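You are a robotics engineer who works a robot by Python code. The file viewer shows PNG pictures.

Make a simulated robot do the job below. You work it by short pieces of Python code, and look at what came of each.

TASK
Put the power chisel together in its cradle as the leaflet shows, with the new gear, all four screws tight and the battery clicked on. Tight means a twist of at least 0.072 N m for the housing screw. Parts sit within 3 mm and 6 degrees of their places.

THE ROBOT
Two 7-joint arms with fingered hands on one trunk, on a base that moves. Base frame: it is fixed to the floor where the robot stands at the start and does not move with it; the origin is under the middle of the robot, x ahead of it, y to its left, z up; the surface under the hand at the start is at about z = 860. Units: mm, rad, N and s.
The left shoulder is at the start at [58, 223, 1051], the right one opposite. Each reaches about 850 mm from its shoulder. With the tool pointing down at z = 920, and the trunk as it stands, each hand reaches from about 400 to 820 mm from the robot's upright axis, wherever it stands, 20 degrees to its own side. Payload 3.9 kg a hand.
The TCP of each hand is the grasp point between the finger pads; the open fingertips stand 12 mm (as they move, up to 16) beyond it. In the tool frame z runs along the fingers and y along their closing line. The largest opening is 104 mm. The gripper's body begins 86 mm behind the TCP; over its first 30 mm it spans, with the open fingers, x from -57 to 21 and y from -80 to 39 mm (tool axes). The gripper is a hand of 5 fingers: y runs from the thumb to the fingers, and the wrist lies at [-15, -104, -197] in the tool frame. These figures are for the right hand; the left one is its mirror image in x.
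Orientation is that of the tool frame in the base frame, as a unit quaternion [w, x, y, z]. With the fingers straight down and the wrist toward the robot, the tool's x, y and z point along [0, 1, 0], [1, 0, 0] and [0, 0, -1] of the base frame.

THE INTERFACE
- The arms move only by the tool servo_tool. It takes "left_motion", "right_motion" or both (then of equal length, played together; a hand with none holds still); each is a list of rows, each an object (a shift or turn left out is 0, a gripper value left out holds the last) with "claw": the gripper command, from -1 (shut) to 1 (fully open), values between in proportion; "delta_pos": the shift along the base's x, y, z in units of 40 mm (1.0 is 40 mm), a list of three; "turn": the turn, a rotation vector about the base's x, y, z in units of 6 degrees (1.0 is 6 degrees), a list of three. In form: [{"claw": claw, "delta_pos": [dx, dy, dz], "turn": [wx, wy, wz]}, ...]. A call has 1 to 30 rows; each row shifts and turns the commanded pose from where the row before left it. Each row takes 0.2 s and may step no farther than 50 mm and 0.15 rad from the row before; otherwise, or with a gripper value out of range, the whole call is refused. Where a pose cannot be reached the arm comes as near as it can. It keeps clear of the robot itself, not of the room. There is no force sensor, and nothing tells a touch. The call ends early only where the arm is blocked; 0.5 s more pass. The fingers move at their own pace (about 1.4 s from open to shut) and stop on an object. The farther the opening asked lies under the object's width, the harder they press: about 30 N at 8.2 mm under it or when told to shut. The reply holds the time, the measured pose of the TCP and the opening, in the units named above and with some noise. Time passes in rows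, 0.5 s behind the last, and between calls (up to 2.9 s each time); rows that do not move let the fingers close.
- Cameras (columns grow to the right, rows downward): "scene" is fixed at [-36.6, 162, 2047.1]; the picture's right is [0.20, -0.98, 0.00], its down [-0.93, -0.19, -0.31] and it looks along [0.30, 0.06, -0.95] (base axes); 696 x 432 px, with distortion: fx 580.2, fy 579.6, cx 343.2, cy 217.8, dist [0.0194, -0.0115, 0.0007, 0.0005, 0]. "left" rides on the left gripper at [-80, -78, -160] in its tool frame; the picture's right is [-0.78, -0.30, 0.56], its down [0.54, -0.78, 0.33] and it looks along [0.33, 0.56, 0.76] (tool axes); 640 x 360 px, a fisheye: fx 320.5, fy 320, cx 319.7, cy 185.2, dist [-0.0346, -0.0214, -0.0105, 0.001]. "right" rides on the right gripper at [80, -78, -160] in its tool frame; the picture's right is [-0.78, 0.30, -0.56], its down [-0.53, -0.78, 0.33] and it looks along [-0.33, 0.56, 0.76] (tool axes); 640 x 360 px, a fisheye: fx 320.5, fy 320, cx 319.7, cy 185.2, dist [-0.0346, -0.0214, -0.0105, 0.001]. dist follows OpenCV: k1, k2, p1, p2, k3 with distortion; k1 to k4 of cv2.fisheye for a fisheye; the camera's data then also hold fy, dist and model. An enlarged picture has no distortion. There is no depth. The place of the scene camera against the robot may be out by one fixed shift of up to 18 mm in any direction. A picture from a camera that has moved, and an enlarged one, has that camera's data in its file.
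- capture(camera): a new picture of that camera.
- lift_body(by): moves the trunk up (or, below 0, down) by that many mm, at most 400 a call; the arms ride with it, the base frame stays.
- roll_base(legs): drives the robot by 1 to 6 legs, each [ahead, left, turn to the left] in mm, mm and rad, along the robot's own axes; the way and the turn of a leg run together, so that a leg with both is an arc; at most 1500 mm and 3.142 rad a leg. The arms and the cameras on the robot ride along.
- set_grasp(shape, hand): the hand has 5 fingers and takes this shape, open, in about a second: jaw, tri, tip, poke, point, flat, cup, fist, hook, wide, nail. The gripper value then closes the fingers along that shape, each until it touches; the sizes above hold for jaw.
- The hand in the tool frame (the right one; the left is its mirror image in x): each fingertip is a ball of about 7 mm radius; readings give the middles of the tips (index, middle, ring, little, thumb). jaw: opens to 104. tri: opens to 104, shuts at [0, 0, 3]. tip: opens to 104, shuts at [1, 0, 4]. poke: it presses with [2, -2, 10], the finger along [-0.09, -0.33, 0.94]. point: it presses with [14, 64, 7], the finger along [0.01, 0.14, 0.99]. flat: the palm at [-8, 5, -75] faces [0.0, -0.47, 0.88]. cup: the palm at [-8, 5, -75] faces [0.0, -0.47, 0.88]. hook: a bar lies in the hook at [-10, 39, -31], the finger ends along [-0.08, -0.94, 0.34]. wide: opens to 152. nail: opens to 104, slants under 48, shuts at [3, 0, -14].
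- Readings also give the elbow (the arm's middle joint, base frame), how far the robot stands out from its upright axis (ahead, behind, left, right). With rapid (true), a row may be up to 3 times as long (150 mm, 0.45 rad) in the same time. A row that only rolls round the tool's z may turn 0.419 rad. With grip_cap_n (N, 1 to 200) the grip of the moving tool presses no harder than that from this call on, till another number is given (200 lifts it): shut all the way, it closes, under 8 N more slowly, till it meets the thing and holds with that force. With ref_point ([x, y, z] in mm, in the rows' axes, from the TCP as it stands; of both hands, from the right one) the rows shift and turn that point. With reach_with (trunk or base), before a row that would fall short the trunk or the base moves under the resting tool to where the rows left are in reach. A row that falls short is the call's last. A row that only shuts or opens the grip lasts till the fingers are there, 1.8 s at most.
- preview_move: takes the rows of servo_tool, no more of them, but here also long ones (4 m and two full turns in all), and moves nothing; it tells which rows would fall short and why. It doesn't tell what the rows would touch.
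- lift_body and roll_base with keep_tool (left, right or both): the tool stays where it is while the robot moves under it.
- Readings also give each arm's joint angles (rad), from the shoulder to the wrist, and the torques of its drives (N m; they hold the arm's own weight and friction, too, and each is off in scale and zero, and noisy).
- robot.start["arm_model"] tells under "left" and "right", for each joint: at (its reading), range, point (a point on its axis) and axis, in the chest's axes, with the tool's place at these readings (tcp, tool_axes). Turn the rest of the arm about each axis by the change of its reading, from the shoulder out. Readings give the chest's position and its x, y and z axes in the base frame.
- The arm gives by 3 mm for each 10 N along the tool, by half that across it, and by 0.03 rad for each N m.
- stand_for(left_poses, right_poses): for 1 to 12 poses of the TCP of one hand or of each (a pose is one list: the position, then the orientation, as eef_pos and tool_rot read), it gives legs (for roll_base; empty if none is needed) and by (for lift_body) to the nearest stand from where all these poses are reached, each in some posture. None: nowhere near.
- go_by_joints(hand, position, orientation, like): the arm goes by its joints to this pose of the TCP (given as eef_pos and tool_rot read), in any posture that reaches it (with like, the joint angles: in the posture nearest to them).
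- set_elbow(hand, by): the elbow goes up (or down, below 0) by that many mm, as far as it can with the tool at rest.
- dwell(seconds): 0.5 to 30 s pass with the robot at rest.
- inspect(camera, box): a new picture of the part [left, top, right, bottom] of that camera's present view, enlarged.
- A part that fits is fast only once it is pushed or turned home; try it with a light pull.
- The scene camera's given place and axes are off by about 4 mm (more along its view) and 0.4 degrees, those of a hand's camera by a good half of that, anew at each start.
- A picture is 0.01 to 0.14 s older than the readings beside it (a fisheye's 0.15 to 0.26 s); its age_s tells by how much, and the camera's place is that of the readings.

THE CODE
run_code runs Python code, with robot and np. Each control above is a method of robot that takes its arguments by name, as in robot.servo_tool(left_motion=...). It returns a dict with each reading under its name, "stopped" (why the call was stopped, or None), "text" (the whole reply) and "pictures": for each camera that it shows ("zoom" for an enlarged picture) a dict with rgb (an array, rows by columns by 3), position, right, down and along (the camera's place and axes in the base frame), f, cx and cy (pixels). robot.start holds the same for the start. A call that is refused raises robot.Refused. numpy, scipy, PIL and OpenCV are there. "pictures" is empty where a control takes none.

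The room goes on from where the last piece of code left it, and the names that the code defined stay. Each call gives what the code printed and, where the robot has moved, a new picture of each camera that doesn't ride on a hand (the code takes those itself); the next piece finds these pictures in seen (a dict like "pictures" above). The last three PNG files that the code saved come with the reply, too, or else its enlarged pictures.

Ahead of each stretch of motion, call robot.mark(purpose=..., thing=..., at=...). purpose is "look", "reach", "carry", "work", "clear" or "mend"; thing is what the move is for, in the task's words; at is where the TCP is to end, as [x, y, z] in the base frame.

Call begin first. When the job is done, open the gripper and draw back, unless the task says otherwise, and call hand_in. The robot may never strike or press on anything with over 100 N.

Request:
begin()

```text
The code runs in /workdir/runs/start0.
time: 0.0
left_eef_pos: [343.4, 511.6, 1189.8]
left_tool_rot: [0.0, 0.707, 0.707, 0.0]
left_opening: 103.4
left_shape: jaw
left_fingertips: [[-5.9, 58.0, 2.8], [10.5, 59.7, 3.7], [27.8, 60.3, -0.1], [42.7, 56.8, -18.5], [0.0, -59.1, 1.3]]
left_joint angles: [0.339, 1.824, 0.747, 1.504, 1.785, -1.838, 0.11]
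left_joint torques: [4.58, 14.07, 3.68, -0.78, -0.08, 0.63, -0.02]
left_elbow: [56.5, 537.8, 1146.5]
right_eef_pos: [434.0, 48.3, 1088.2]
right_tool_rot: [0.0, 0.707, 0.708, -0.001]
right_opening: 103.7
right_shape: jaw
right_fingertips: [[5.6, 58.0, 3.5], [-11.2, 58.5, 3.0], [-28.4, 58.9, -0.9], [-42.8, 57.6, -18.7], [-0.1, -58.5, 2.4]]
right_joint angles: [2.143, 0.15, -1.222, 1.728, -1.768, 1.908, -1.639]
right_joint torques: [12.66, 2.39, 5.57, -2.48, -0.96, -0.04, 0.14]
right_elbow: [356.7, -255.9, 1184.8]
trunk travel left (down, up): [-175.0, 216.0]
robot x, y, heading: [-1.8, 2.7, -0.003]
stands out: [510.0, 424.0, 601.0, 311.0]
chest position: [19.1, 1.7, 1057.0]
chest axes: [[0.9859, -0.0004, -0.1674], [0.0, 1.0, -0.0024], [0.1674, 0.0023, 0.9859]]
at 0 s; pictures: scene
```

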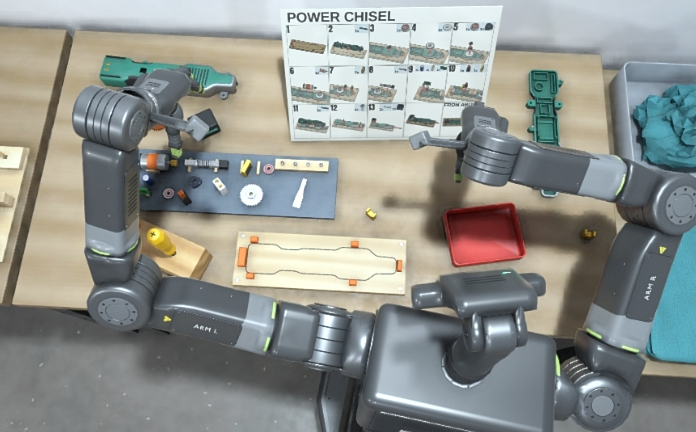

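```python
import numpy as np
from PIL import Image
print(robot.start.keys())
for k,v in robot.start.items():
    if k not in('pictures','text'): print(k, v)
r=robot.inspect(camera='scene', box=[275,0,505,145])
z=r['pictures']['zoom']
print({k:(v if k!='rgb' else v.shape) for k,v in z.items()})
Image.fromarray(z['rgb']).save('leaflet.png')
print(r['text'])
```

```text
dict_keys(['stopped', 'text', 'time', 'left_eef_pos', 'left_tool_rot', 'left_opening', 'left_shape', 'left_fingertips', 'left_joint angles', 'left_joint torques', 'left_elbow', 'right_eef_pos', 'right_tool_rot', 'right_opening', 'right_shape', 'right_fingertips', 'right_joint angles', 'right_joint torques', 'right_elbow', 'trunk travel left (down, up)', 'robot x, y, heading', 'stands out', 'chest position', 'chest axes', 'pictures', 'arm_model'])
stopped None
time 0.0
left_eef_pos [343.4, 511.6, 1189.8]
left_tool_rot [0.0, 0.707, 0.707, 0.0]
left_opening 103.4
left_shape jaw
left_fingertips [[-5.9, 58.0, 2.8], [10.5, 59.7, 3.7], [27.8, 60.3, -0.1], [42.7, 56.8, -18.5], [0.0, -59.1, 1.3]]
left_joint angles [0.339, 1.824, 0.747, 1.504, 1.785, -1.838, 0.11]
left_joint torques [4.58, 14.07, 3.68, -0.78, -0.08, 0.63, -0.02]
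left_elbow [56.5, 537.8, 1146.5]
right_eef_pos [434.0, 48.3, 1088.2]
right_tool_rot [0.0, 0.707, 0.708, -0.001]
right_opening 103.7
right_shape jaw
right_fingertips [[5.6, 58.0, 3.5], [-11.2, 58.5, 3.0], [-28.4, 58.9, -0.9], [-42.8, 57.6, -18.7], [-0.1, -58.5, 2.4]]
right_joint angles [2.143, 0.15, -1.222, 1.728, -1.768, 1.908, -1.639]
right_joint torques [12.66, 2.39, 5.57, -2.48, -0.96, -0.04, 0.14]
right_elbow [356.7, -255.9, 1184.8]
trunk travel left (down, up) [-175.0, 216.0]
robot x, y, heading [-1.8, 2.7, -0.003]
stands out [510.0, 424.0, 601.0, 311.0]
chest position [19.1, 1.7, 1057.0]
chest axes [[0.9859, -0.0004, -0.1674], [0.0, 1.0, -0.0024], [0.1674, 0.0023, 0.9859]]
arm_model {'left': {'at': [0.33859, 1.82474, 0.7477, 1.50535, 1.78512, -1.83836, 0.10926], 'range': [[-1.15192, 2.96706], [-0.40143, 2.56563], [-2.56563, 2.56563], [0.03491, 2.51327], [-2.86234, 2.86234], [-2.00713, 2.00713], [-3.00197, 3.00197]], 'point': [[38.9, 151.1, 0.9], [38.9, 220.6, 1.0], [30.6, 315.6, 24.5], [20.8, 534.0, 96.6], [63.6, 543.0, 185.3], [159.4, 520.6, 365.8], [199.4, 520.8, 328.1]], 'axis': [[0.0004, -1.0, -0.0023], [0.943, -0.0004, 0.3329], [0.084, -0.9673, -0.2391], [0.8774, 0.1856, -0.4425], [-0.4659, 0.109, -0.8781], [-0.0746, -0.9937, -0.0838], [-0.7272, -0.0033, 0.6865]], 'slides': [False, False, False, False, False, False, False], 'tcp': [295.4, 506.4, 188.8], 'tool_axes': [[-0.0003, 1.0, 0.0045], [0.9859, -0.0005, 0.1676], [0.1676, 0.0045, -0.9858]]}, 'right': {'at': [2.14344, 0.15045, -1.22208, 1.72735, -1.76854, 1.90747, -1.63974], 'range': [[-1.15192, 2.96706], [-0.40143, 2.56563], [-2.56563, 2.56563], [0.03491, 2.51327], [-2.86234, 2.86234], [-2.00713, 2.00713], [-3.00197, 3.00197]], 'point': [[39.0, -156.0, 0.1], [39.1, -225.5, 0.0], [120.7, -240.3, 52.7], [309.8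, -256.3, 182.9], [307.0, -165.4, 221.5], [266.6, 28.0, 278.6], [306.6, 28.1, 240.8]], 'axis': [[0.0004, -1.0, -0.0023], [0.5426, 0.0022, -0.84], [0.8305, -0.1507, 0.5362], [-0.5528, -0.3399, 0.7608], [-0.1963, 0.9405, 0.2775], [-0.6854, 0.0708, -0.7247], [0.7267, 0.0031, -0.687]], 'slides': [False, False, False, False, False, False, False], 'tcp': [402.5, 43.7, 101.6], 'tool_axes': [[-0.0009, 1.0, 0.0036], [0.986, 0.0003, 0.1669], [0.1669, 0.0037, -0.986]]}}
{'position': array([ -36.6,  162. , 2047.1]), 'right': array([ 0.2021, -0.9794,  0.    ]), 'down': array([-0.9321, -0.1924, -0.3069]), 'along': array([ 0.3005,  0.062 , -0.9518]), 'f': 1739.1, 'cx': 208.1, 'cy': 652.2, 'age_s': 0.063, 'rgb': (434, 696, 3)}
3.00 times; it has an f, cx and cy of its own
at 0 s; pictures: leaflet.png
```

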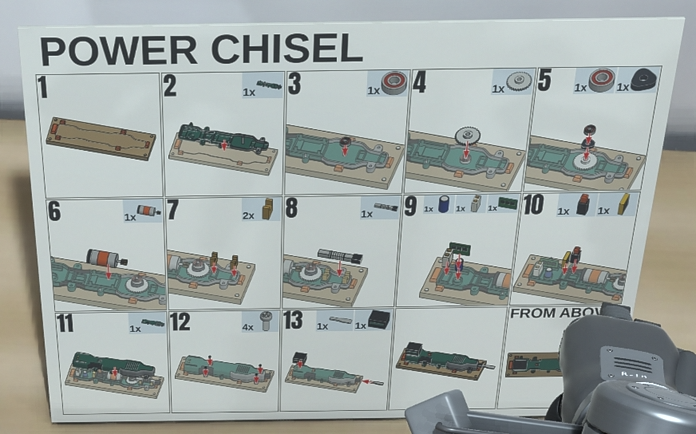

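```python
def zoom(cam, box, name=None):
    r=robot.inspect(camera=cam, box=[int(b) for b in box])
    z=r['pictures']['zoom']
    if name: Image.fromarray(z['rgb']).save(name)
    return z
def up(z,s=2):
    im=Image.fromarray(z['rgb'] if isinstance(z,dict) else z)
    return im.resize((int(im.width*s),int(im.height*s)),Image.LANCZOS)
up(zoom('scene',[282,18,398,90])).save('a.png')
up(zoom('scene',[385,18,501,90])).save('b.png')
up(zoom('scene',[282,66,398,138])).save('c.png')
```

```text
at 0 s; pictures: a.png, b.png, c.png
```

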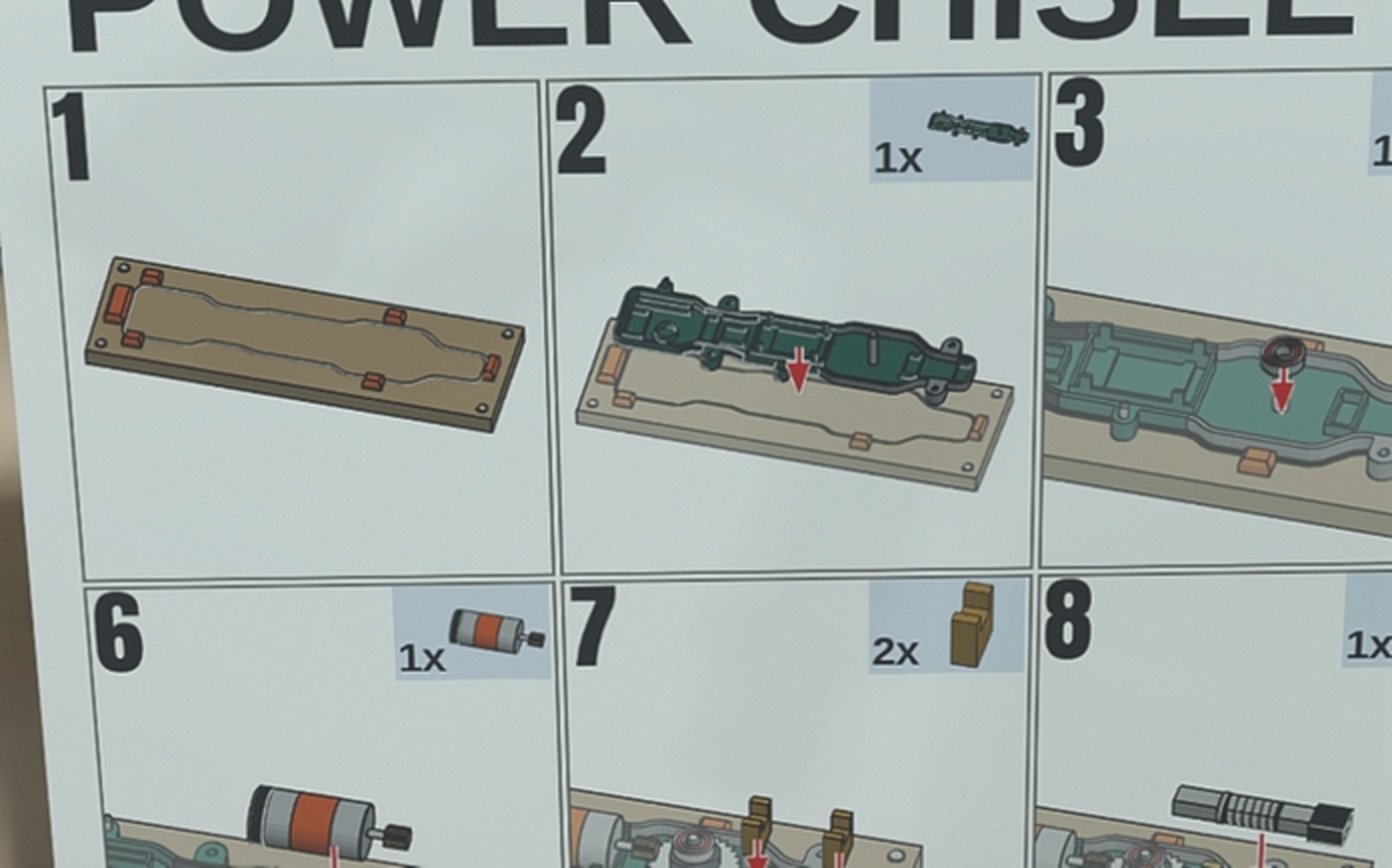

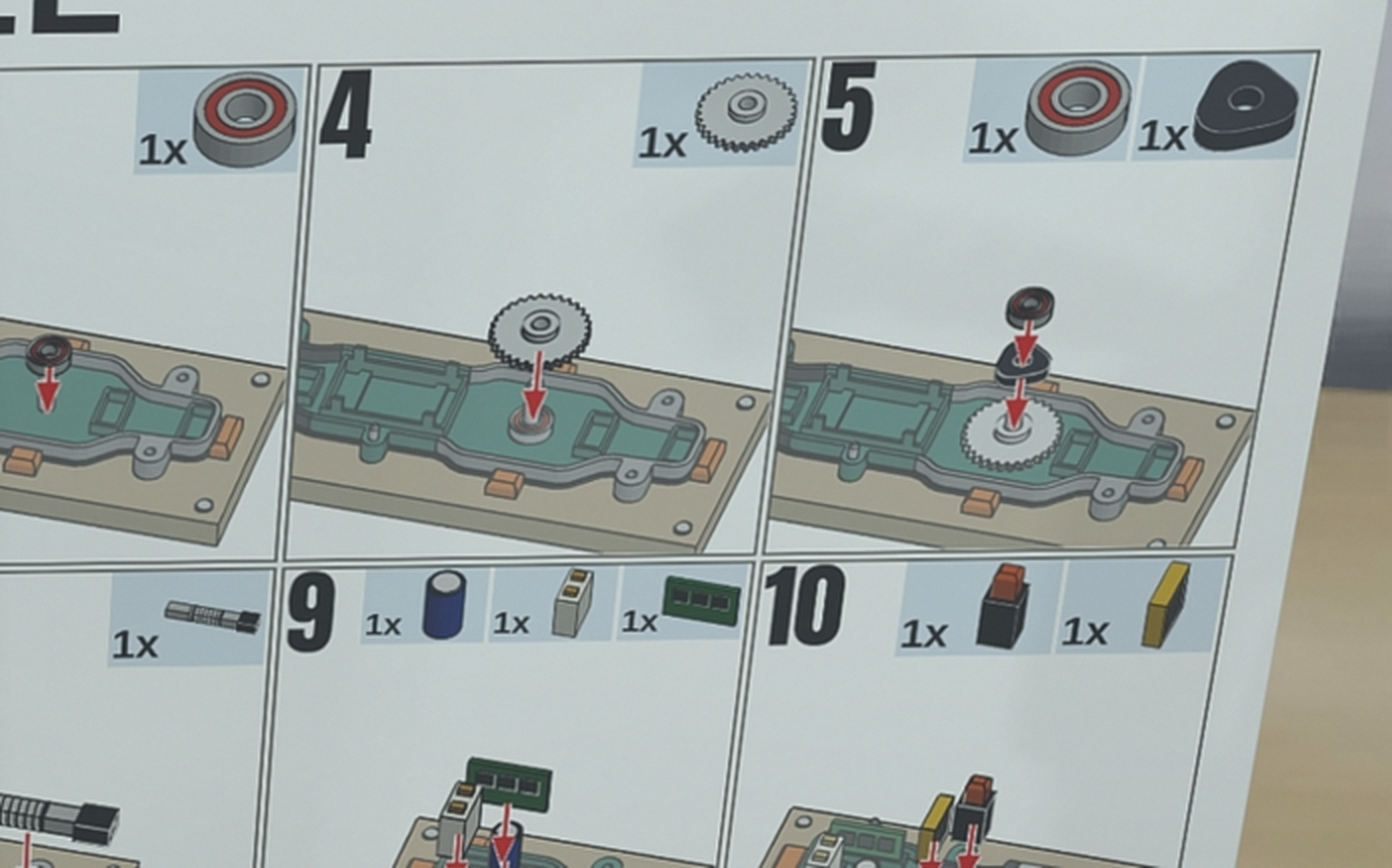

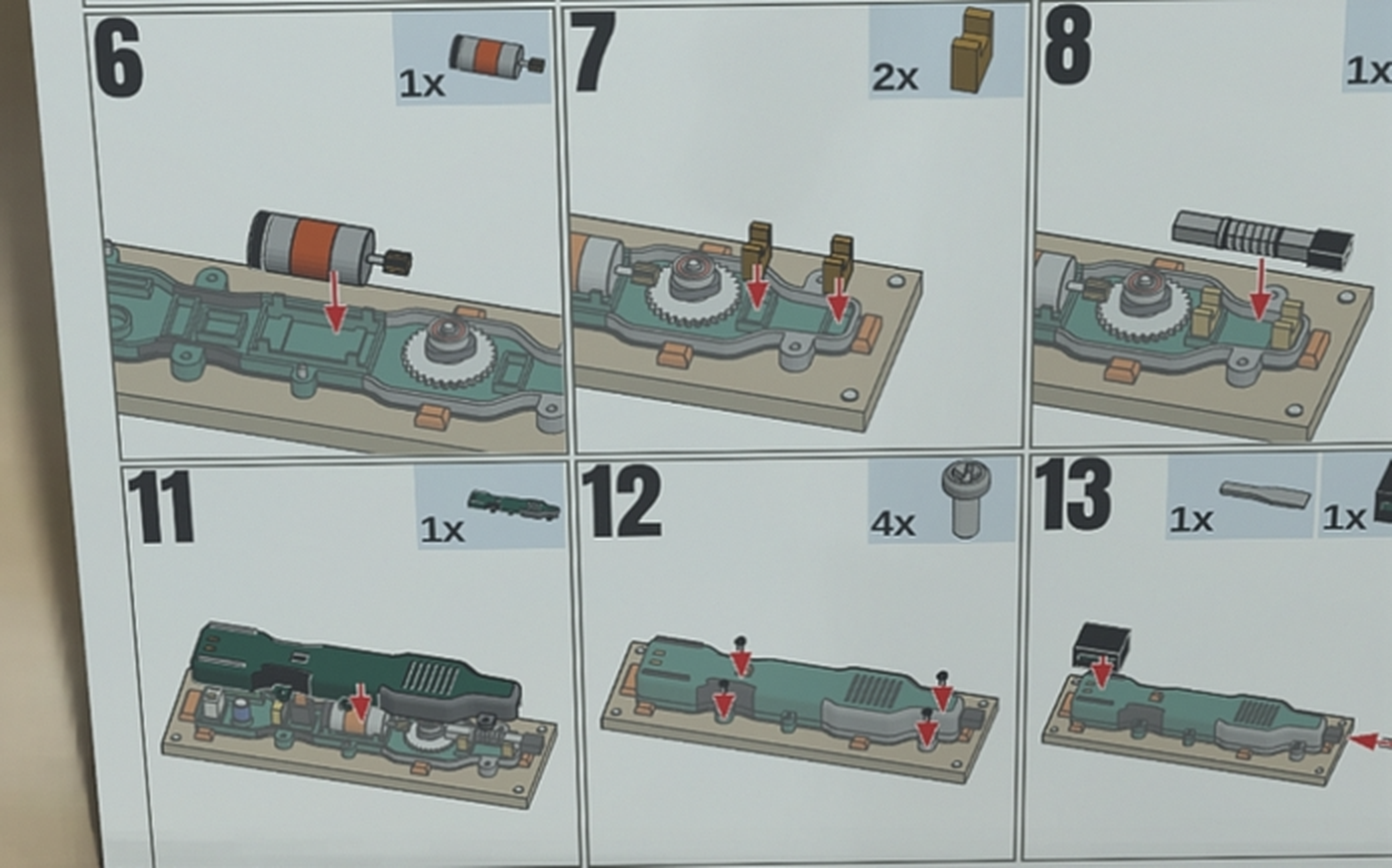

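```python
up(zoom('scene',[385,66,501,138])).save('a.png')
up(zoom('scene',[130,140,246,222])).save('b.png')
up(zoom('scene',[228,145,344,222])).save('c.png')
```

```text
at 0 s; pictures: a.png, b.png, c.png
```

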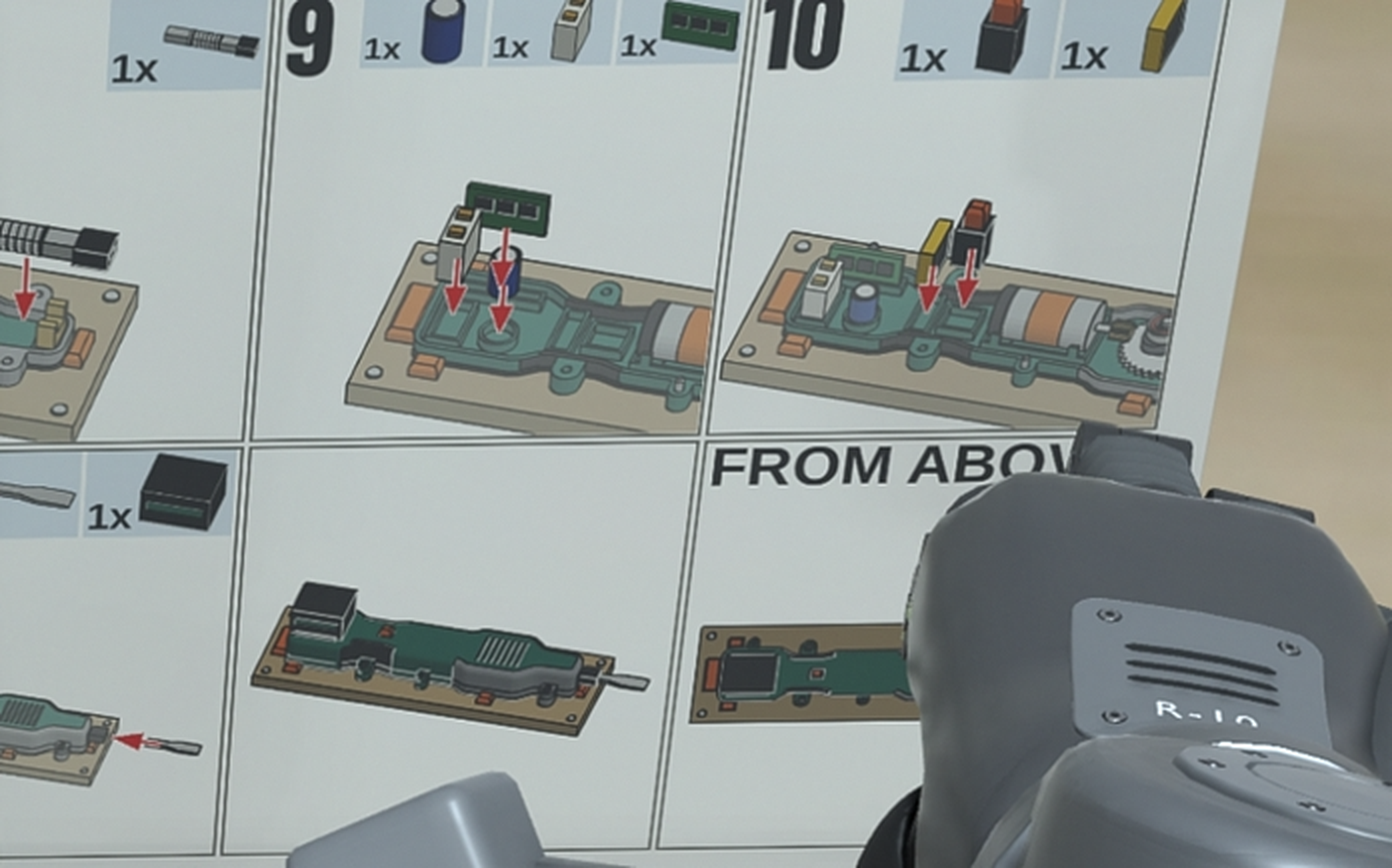

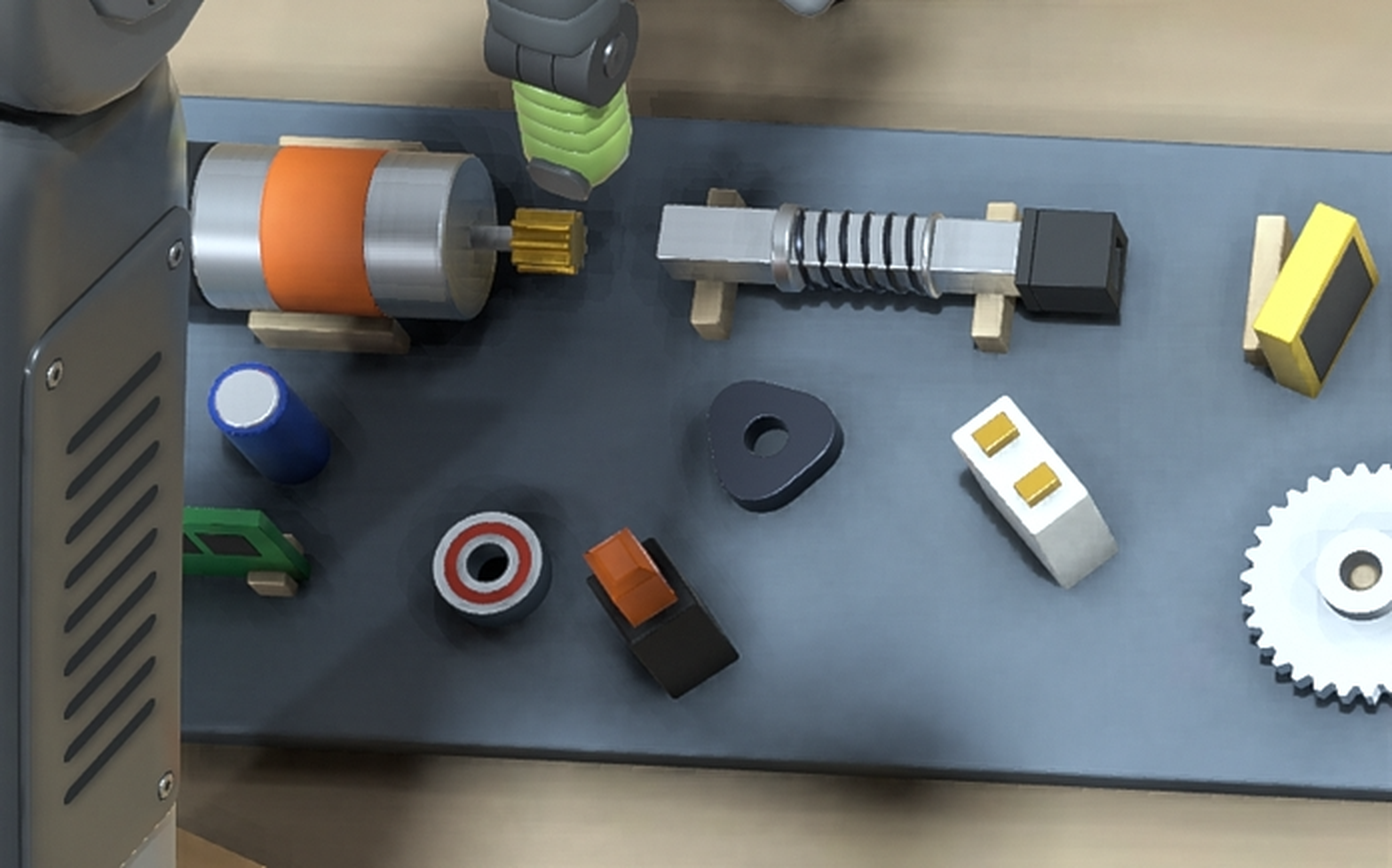

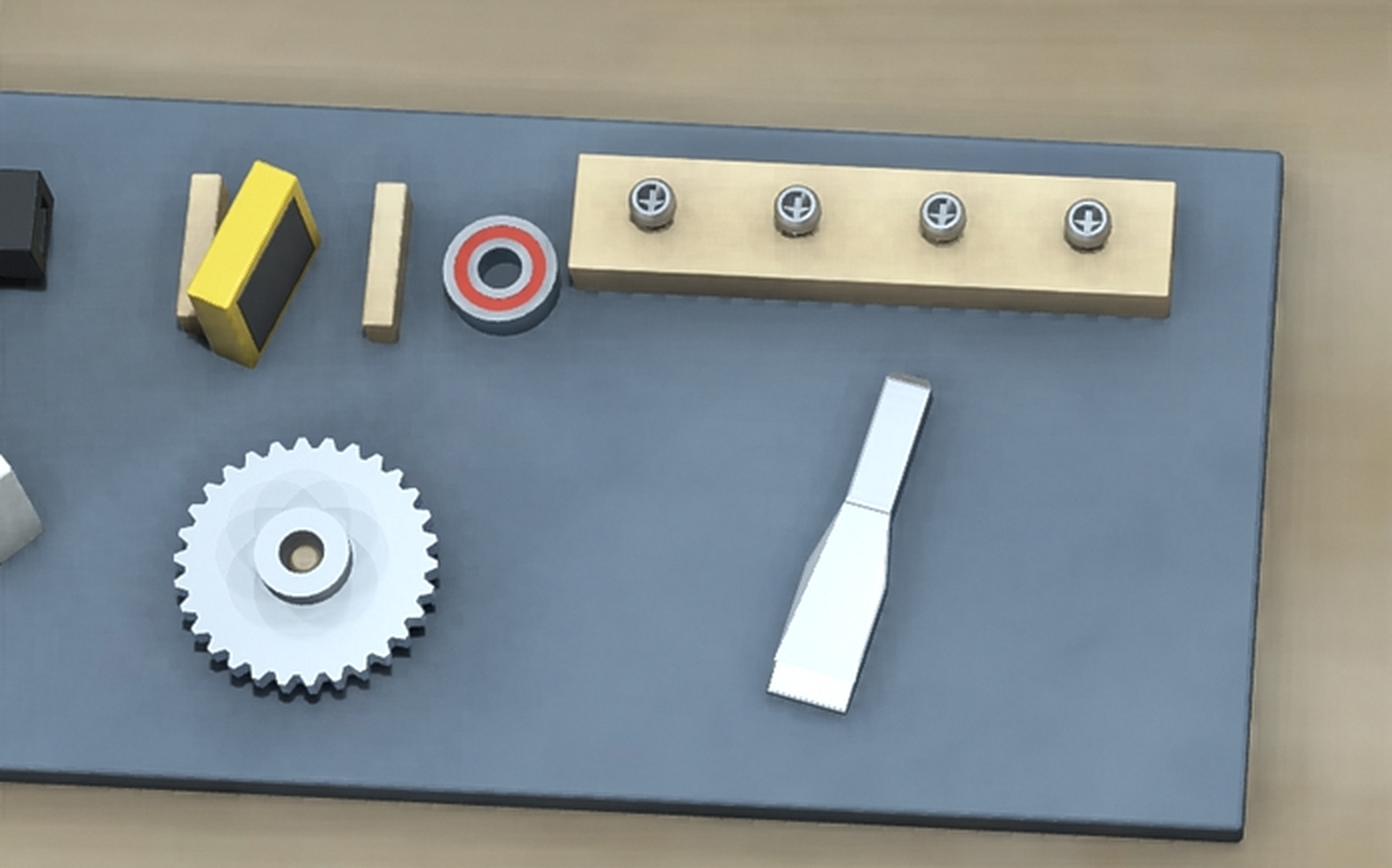

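```python
up(zoom('scene',[225,215,415,315])).save('a.png')
up(zoom('scene',[490,55,610,205])).save('b.png')
up(zoom('scene',[90,45,250,145])).save('c.png')
```

```text
at 0 s; pictures: a.png, b.png, c.png
```

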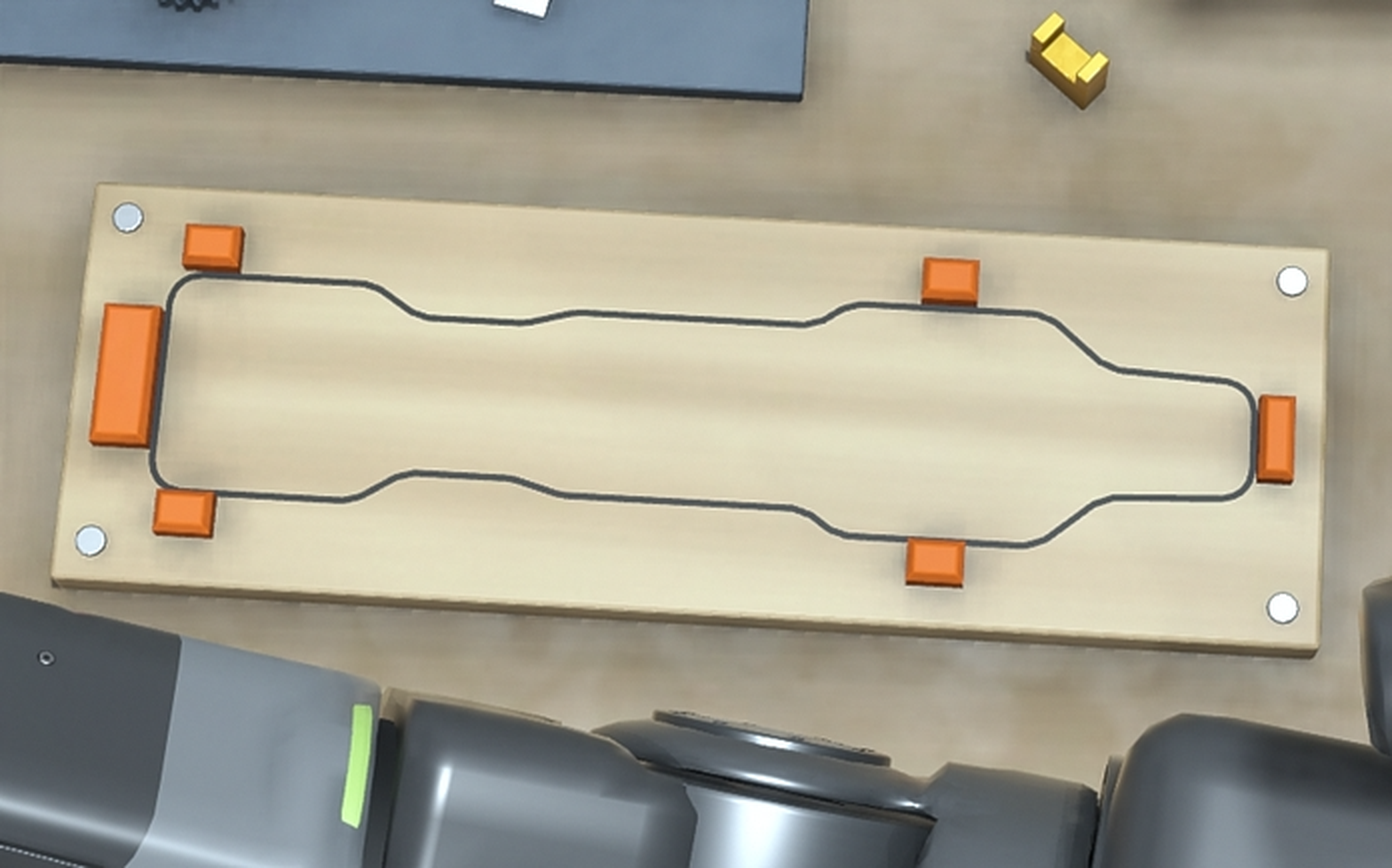

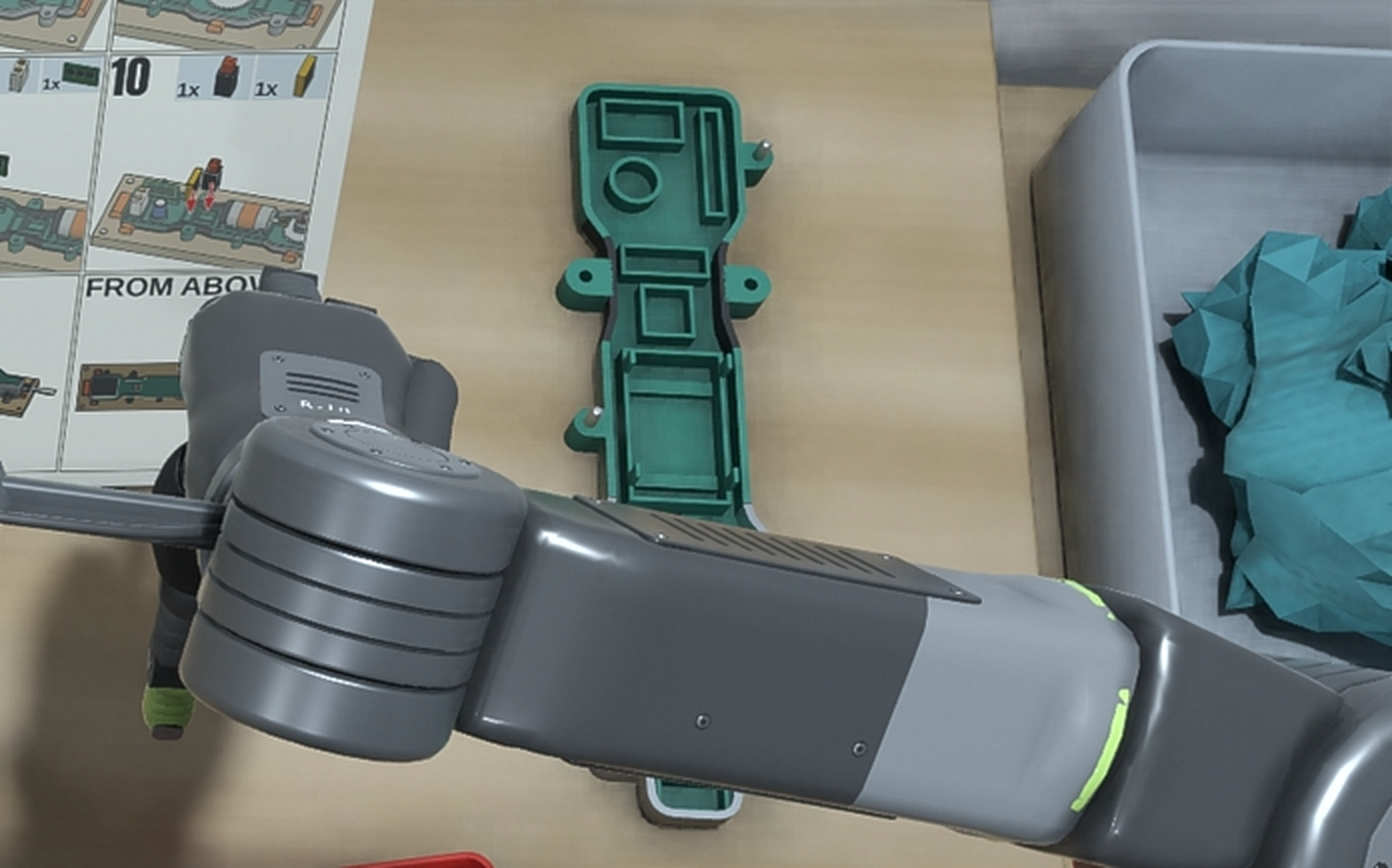

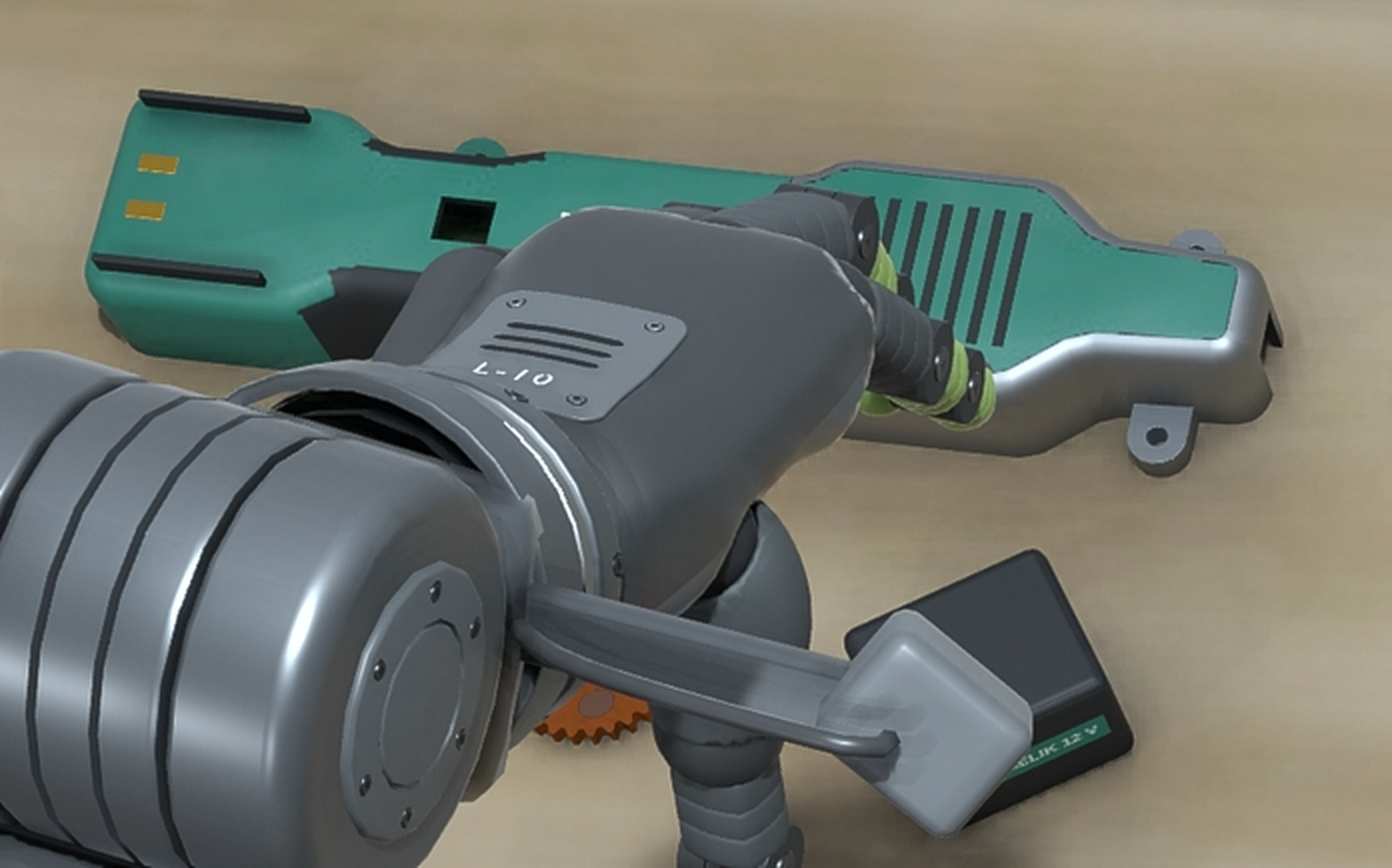

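```python
L=robot.capture(camera='left')['pictures']['left']; R=robot.capture(camera='right')['pictures']['right']
print({k:(v if k!='rgb' else v.shape) for k,v in L.items()})
print({k:(v if k!='rgb' else v.shape) for k,v in R.items()})
up(L).save('a.png'); up(R).save('b.png')
up(zoom('scene',[120,210,236,290])).save('c.png')
```

```text
{'position': array([ 265.5,  431.4, 1350.4]), 'right': array([-0.2965, -0.7762, -0.5564]), 'down': array([-0.7769,  0.5349, -0.3321]), 'along': array([ 0.5554,  0.3338, -0.7616]), 'f': 320.5, 'cx': 319.7, 'cy': 185.2, 'fy': 320.0, 'dist': array([-0.0346, -0.0214, -0.0105,  0.001 ]), 'model': 'fisheye', 'age_s': 0.236, 'rgb': (360, 640, 3)}
{'position': array([ 356.2,  128.7, 1248.2]), 'right': array([ 0.2964, -0.7754,  0.5576]), 'down': array([-0.7769, -0.5352, -0.3314]), 'along': array([ 0.5554, -0.335 , -0.7611]), 'f': 320.5, 'cx': 319.7, 'cy': 185.2, 'fy': 320.0, 'dist': array([-0.0346, -0.0214, -0.0105,  0.001 ]), 'model': 'fisheye', 'age_s': 0.156, 'rgb': (360, 640, 3)}
at 0 s; pictures: a.png, b.png, c.png
```

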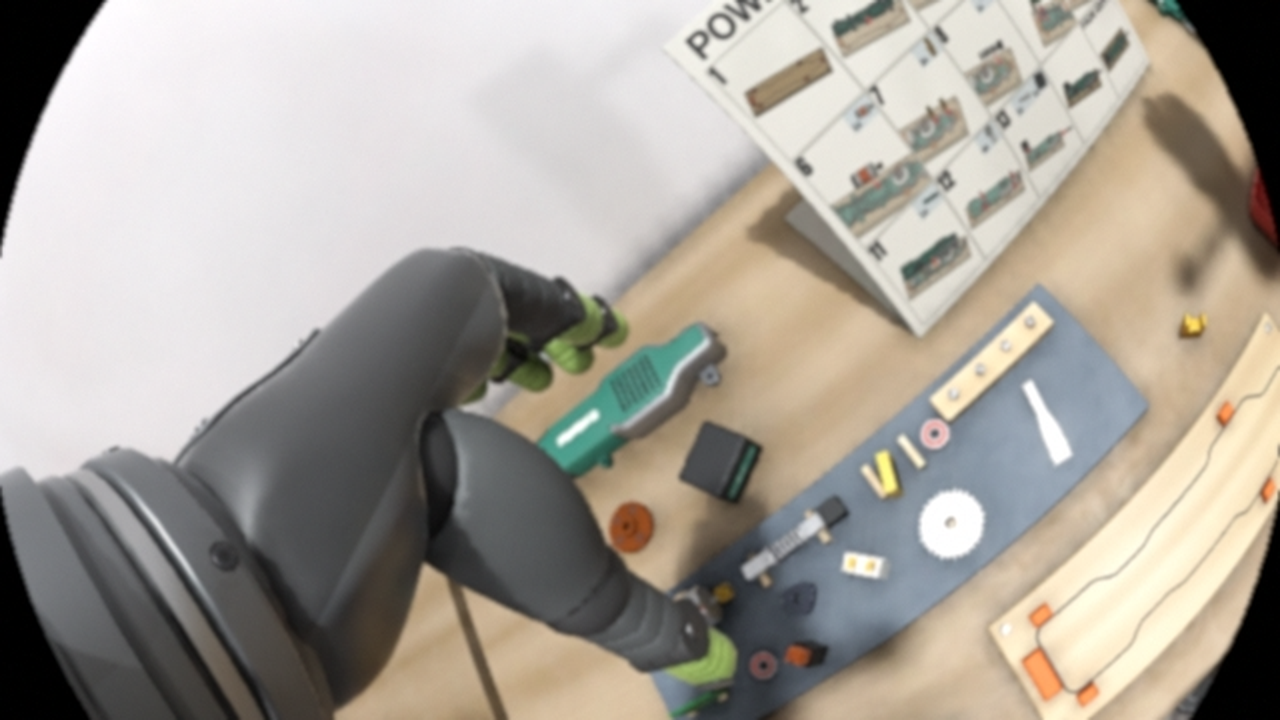

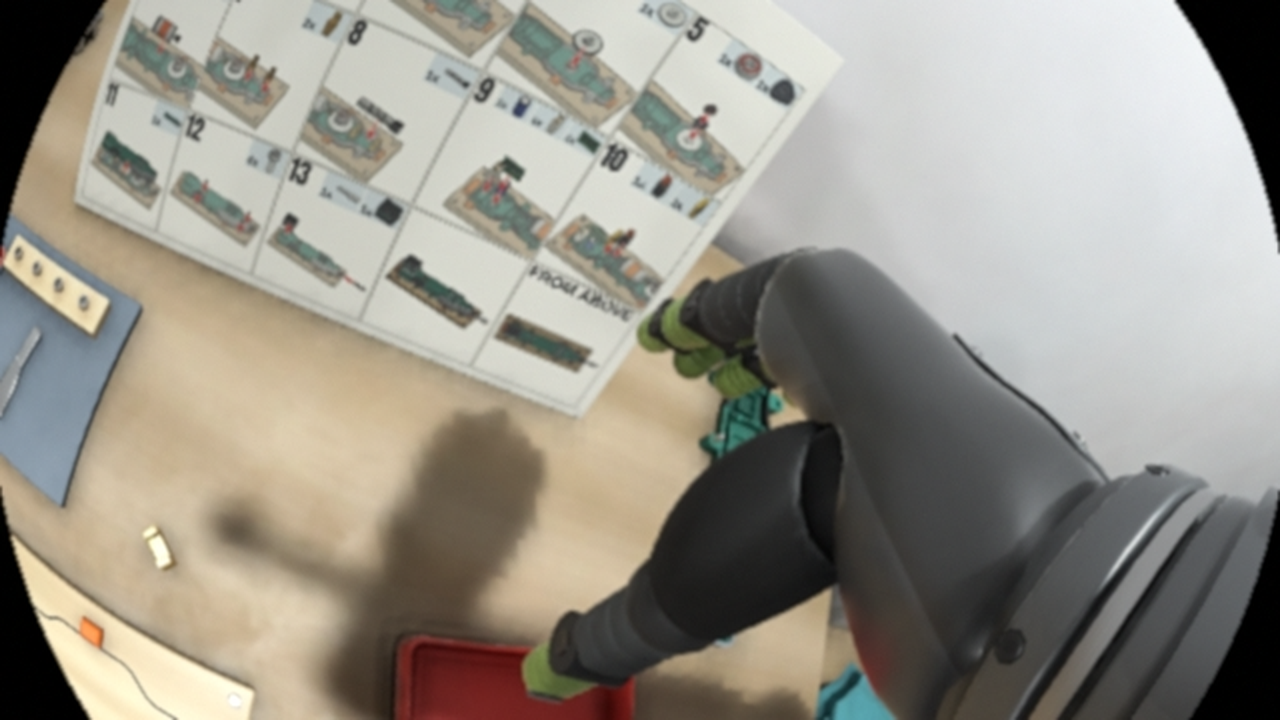

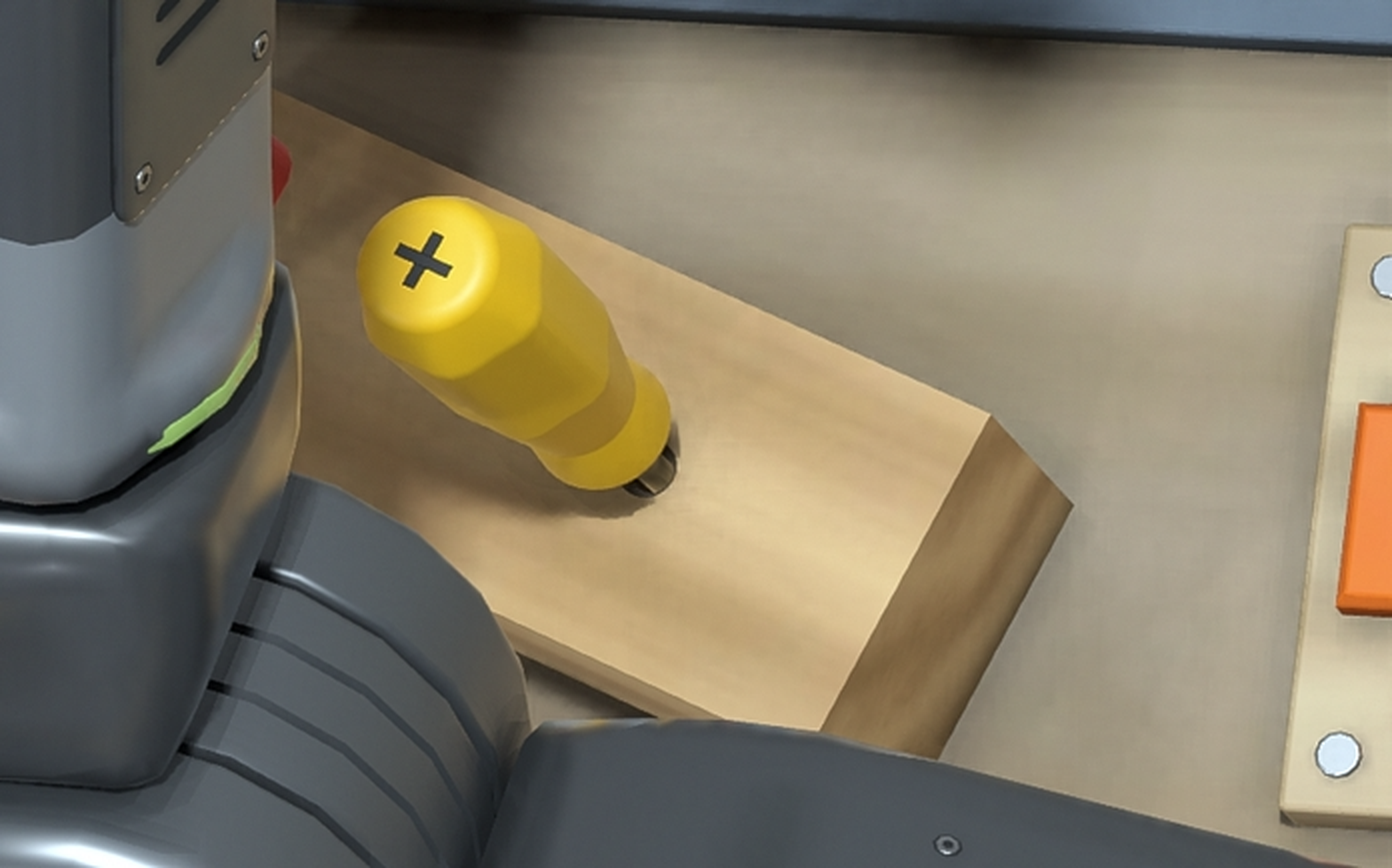

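```python
z=zoom('left',[270,200,390,290]); print({k:(v if k!='rgb' else v.shape) for k,v in z.items()}); up(z).save('a.png')
up(zoom('right',[230,120,340,200])).save('b.png')
up(zoom('scene',[430,190,610,290])).save('c.png')
```

```text
{'position': array([ 265.5,  431.4, 1350.4]), 'right': array([-0.2965, -0.7762, -0.5564]), 'down': array([-0.7769,  0.5349, -0.3321]), 'along': array([ 0.5554,  0.3338, -0.7616]), 'f': 1616.8, 'cx': 263.5, 'cy': 0.9, 'age_s': 0.236, 'rgb': (640, 640, 3)}
at 0 s; pictures: a.png, b.png, c.png
```

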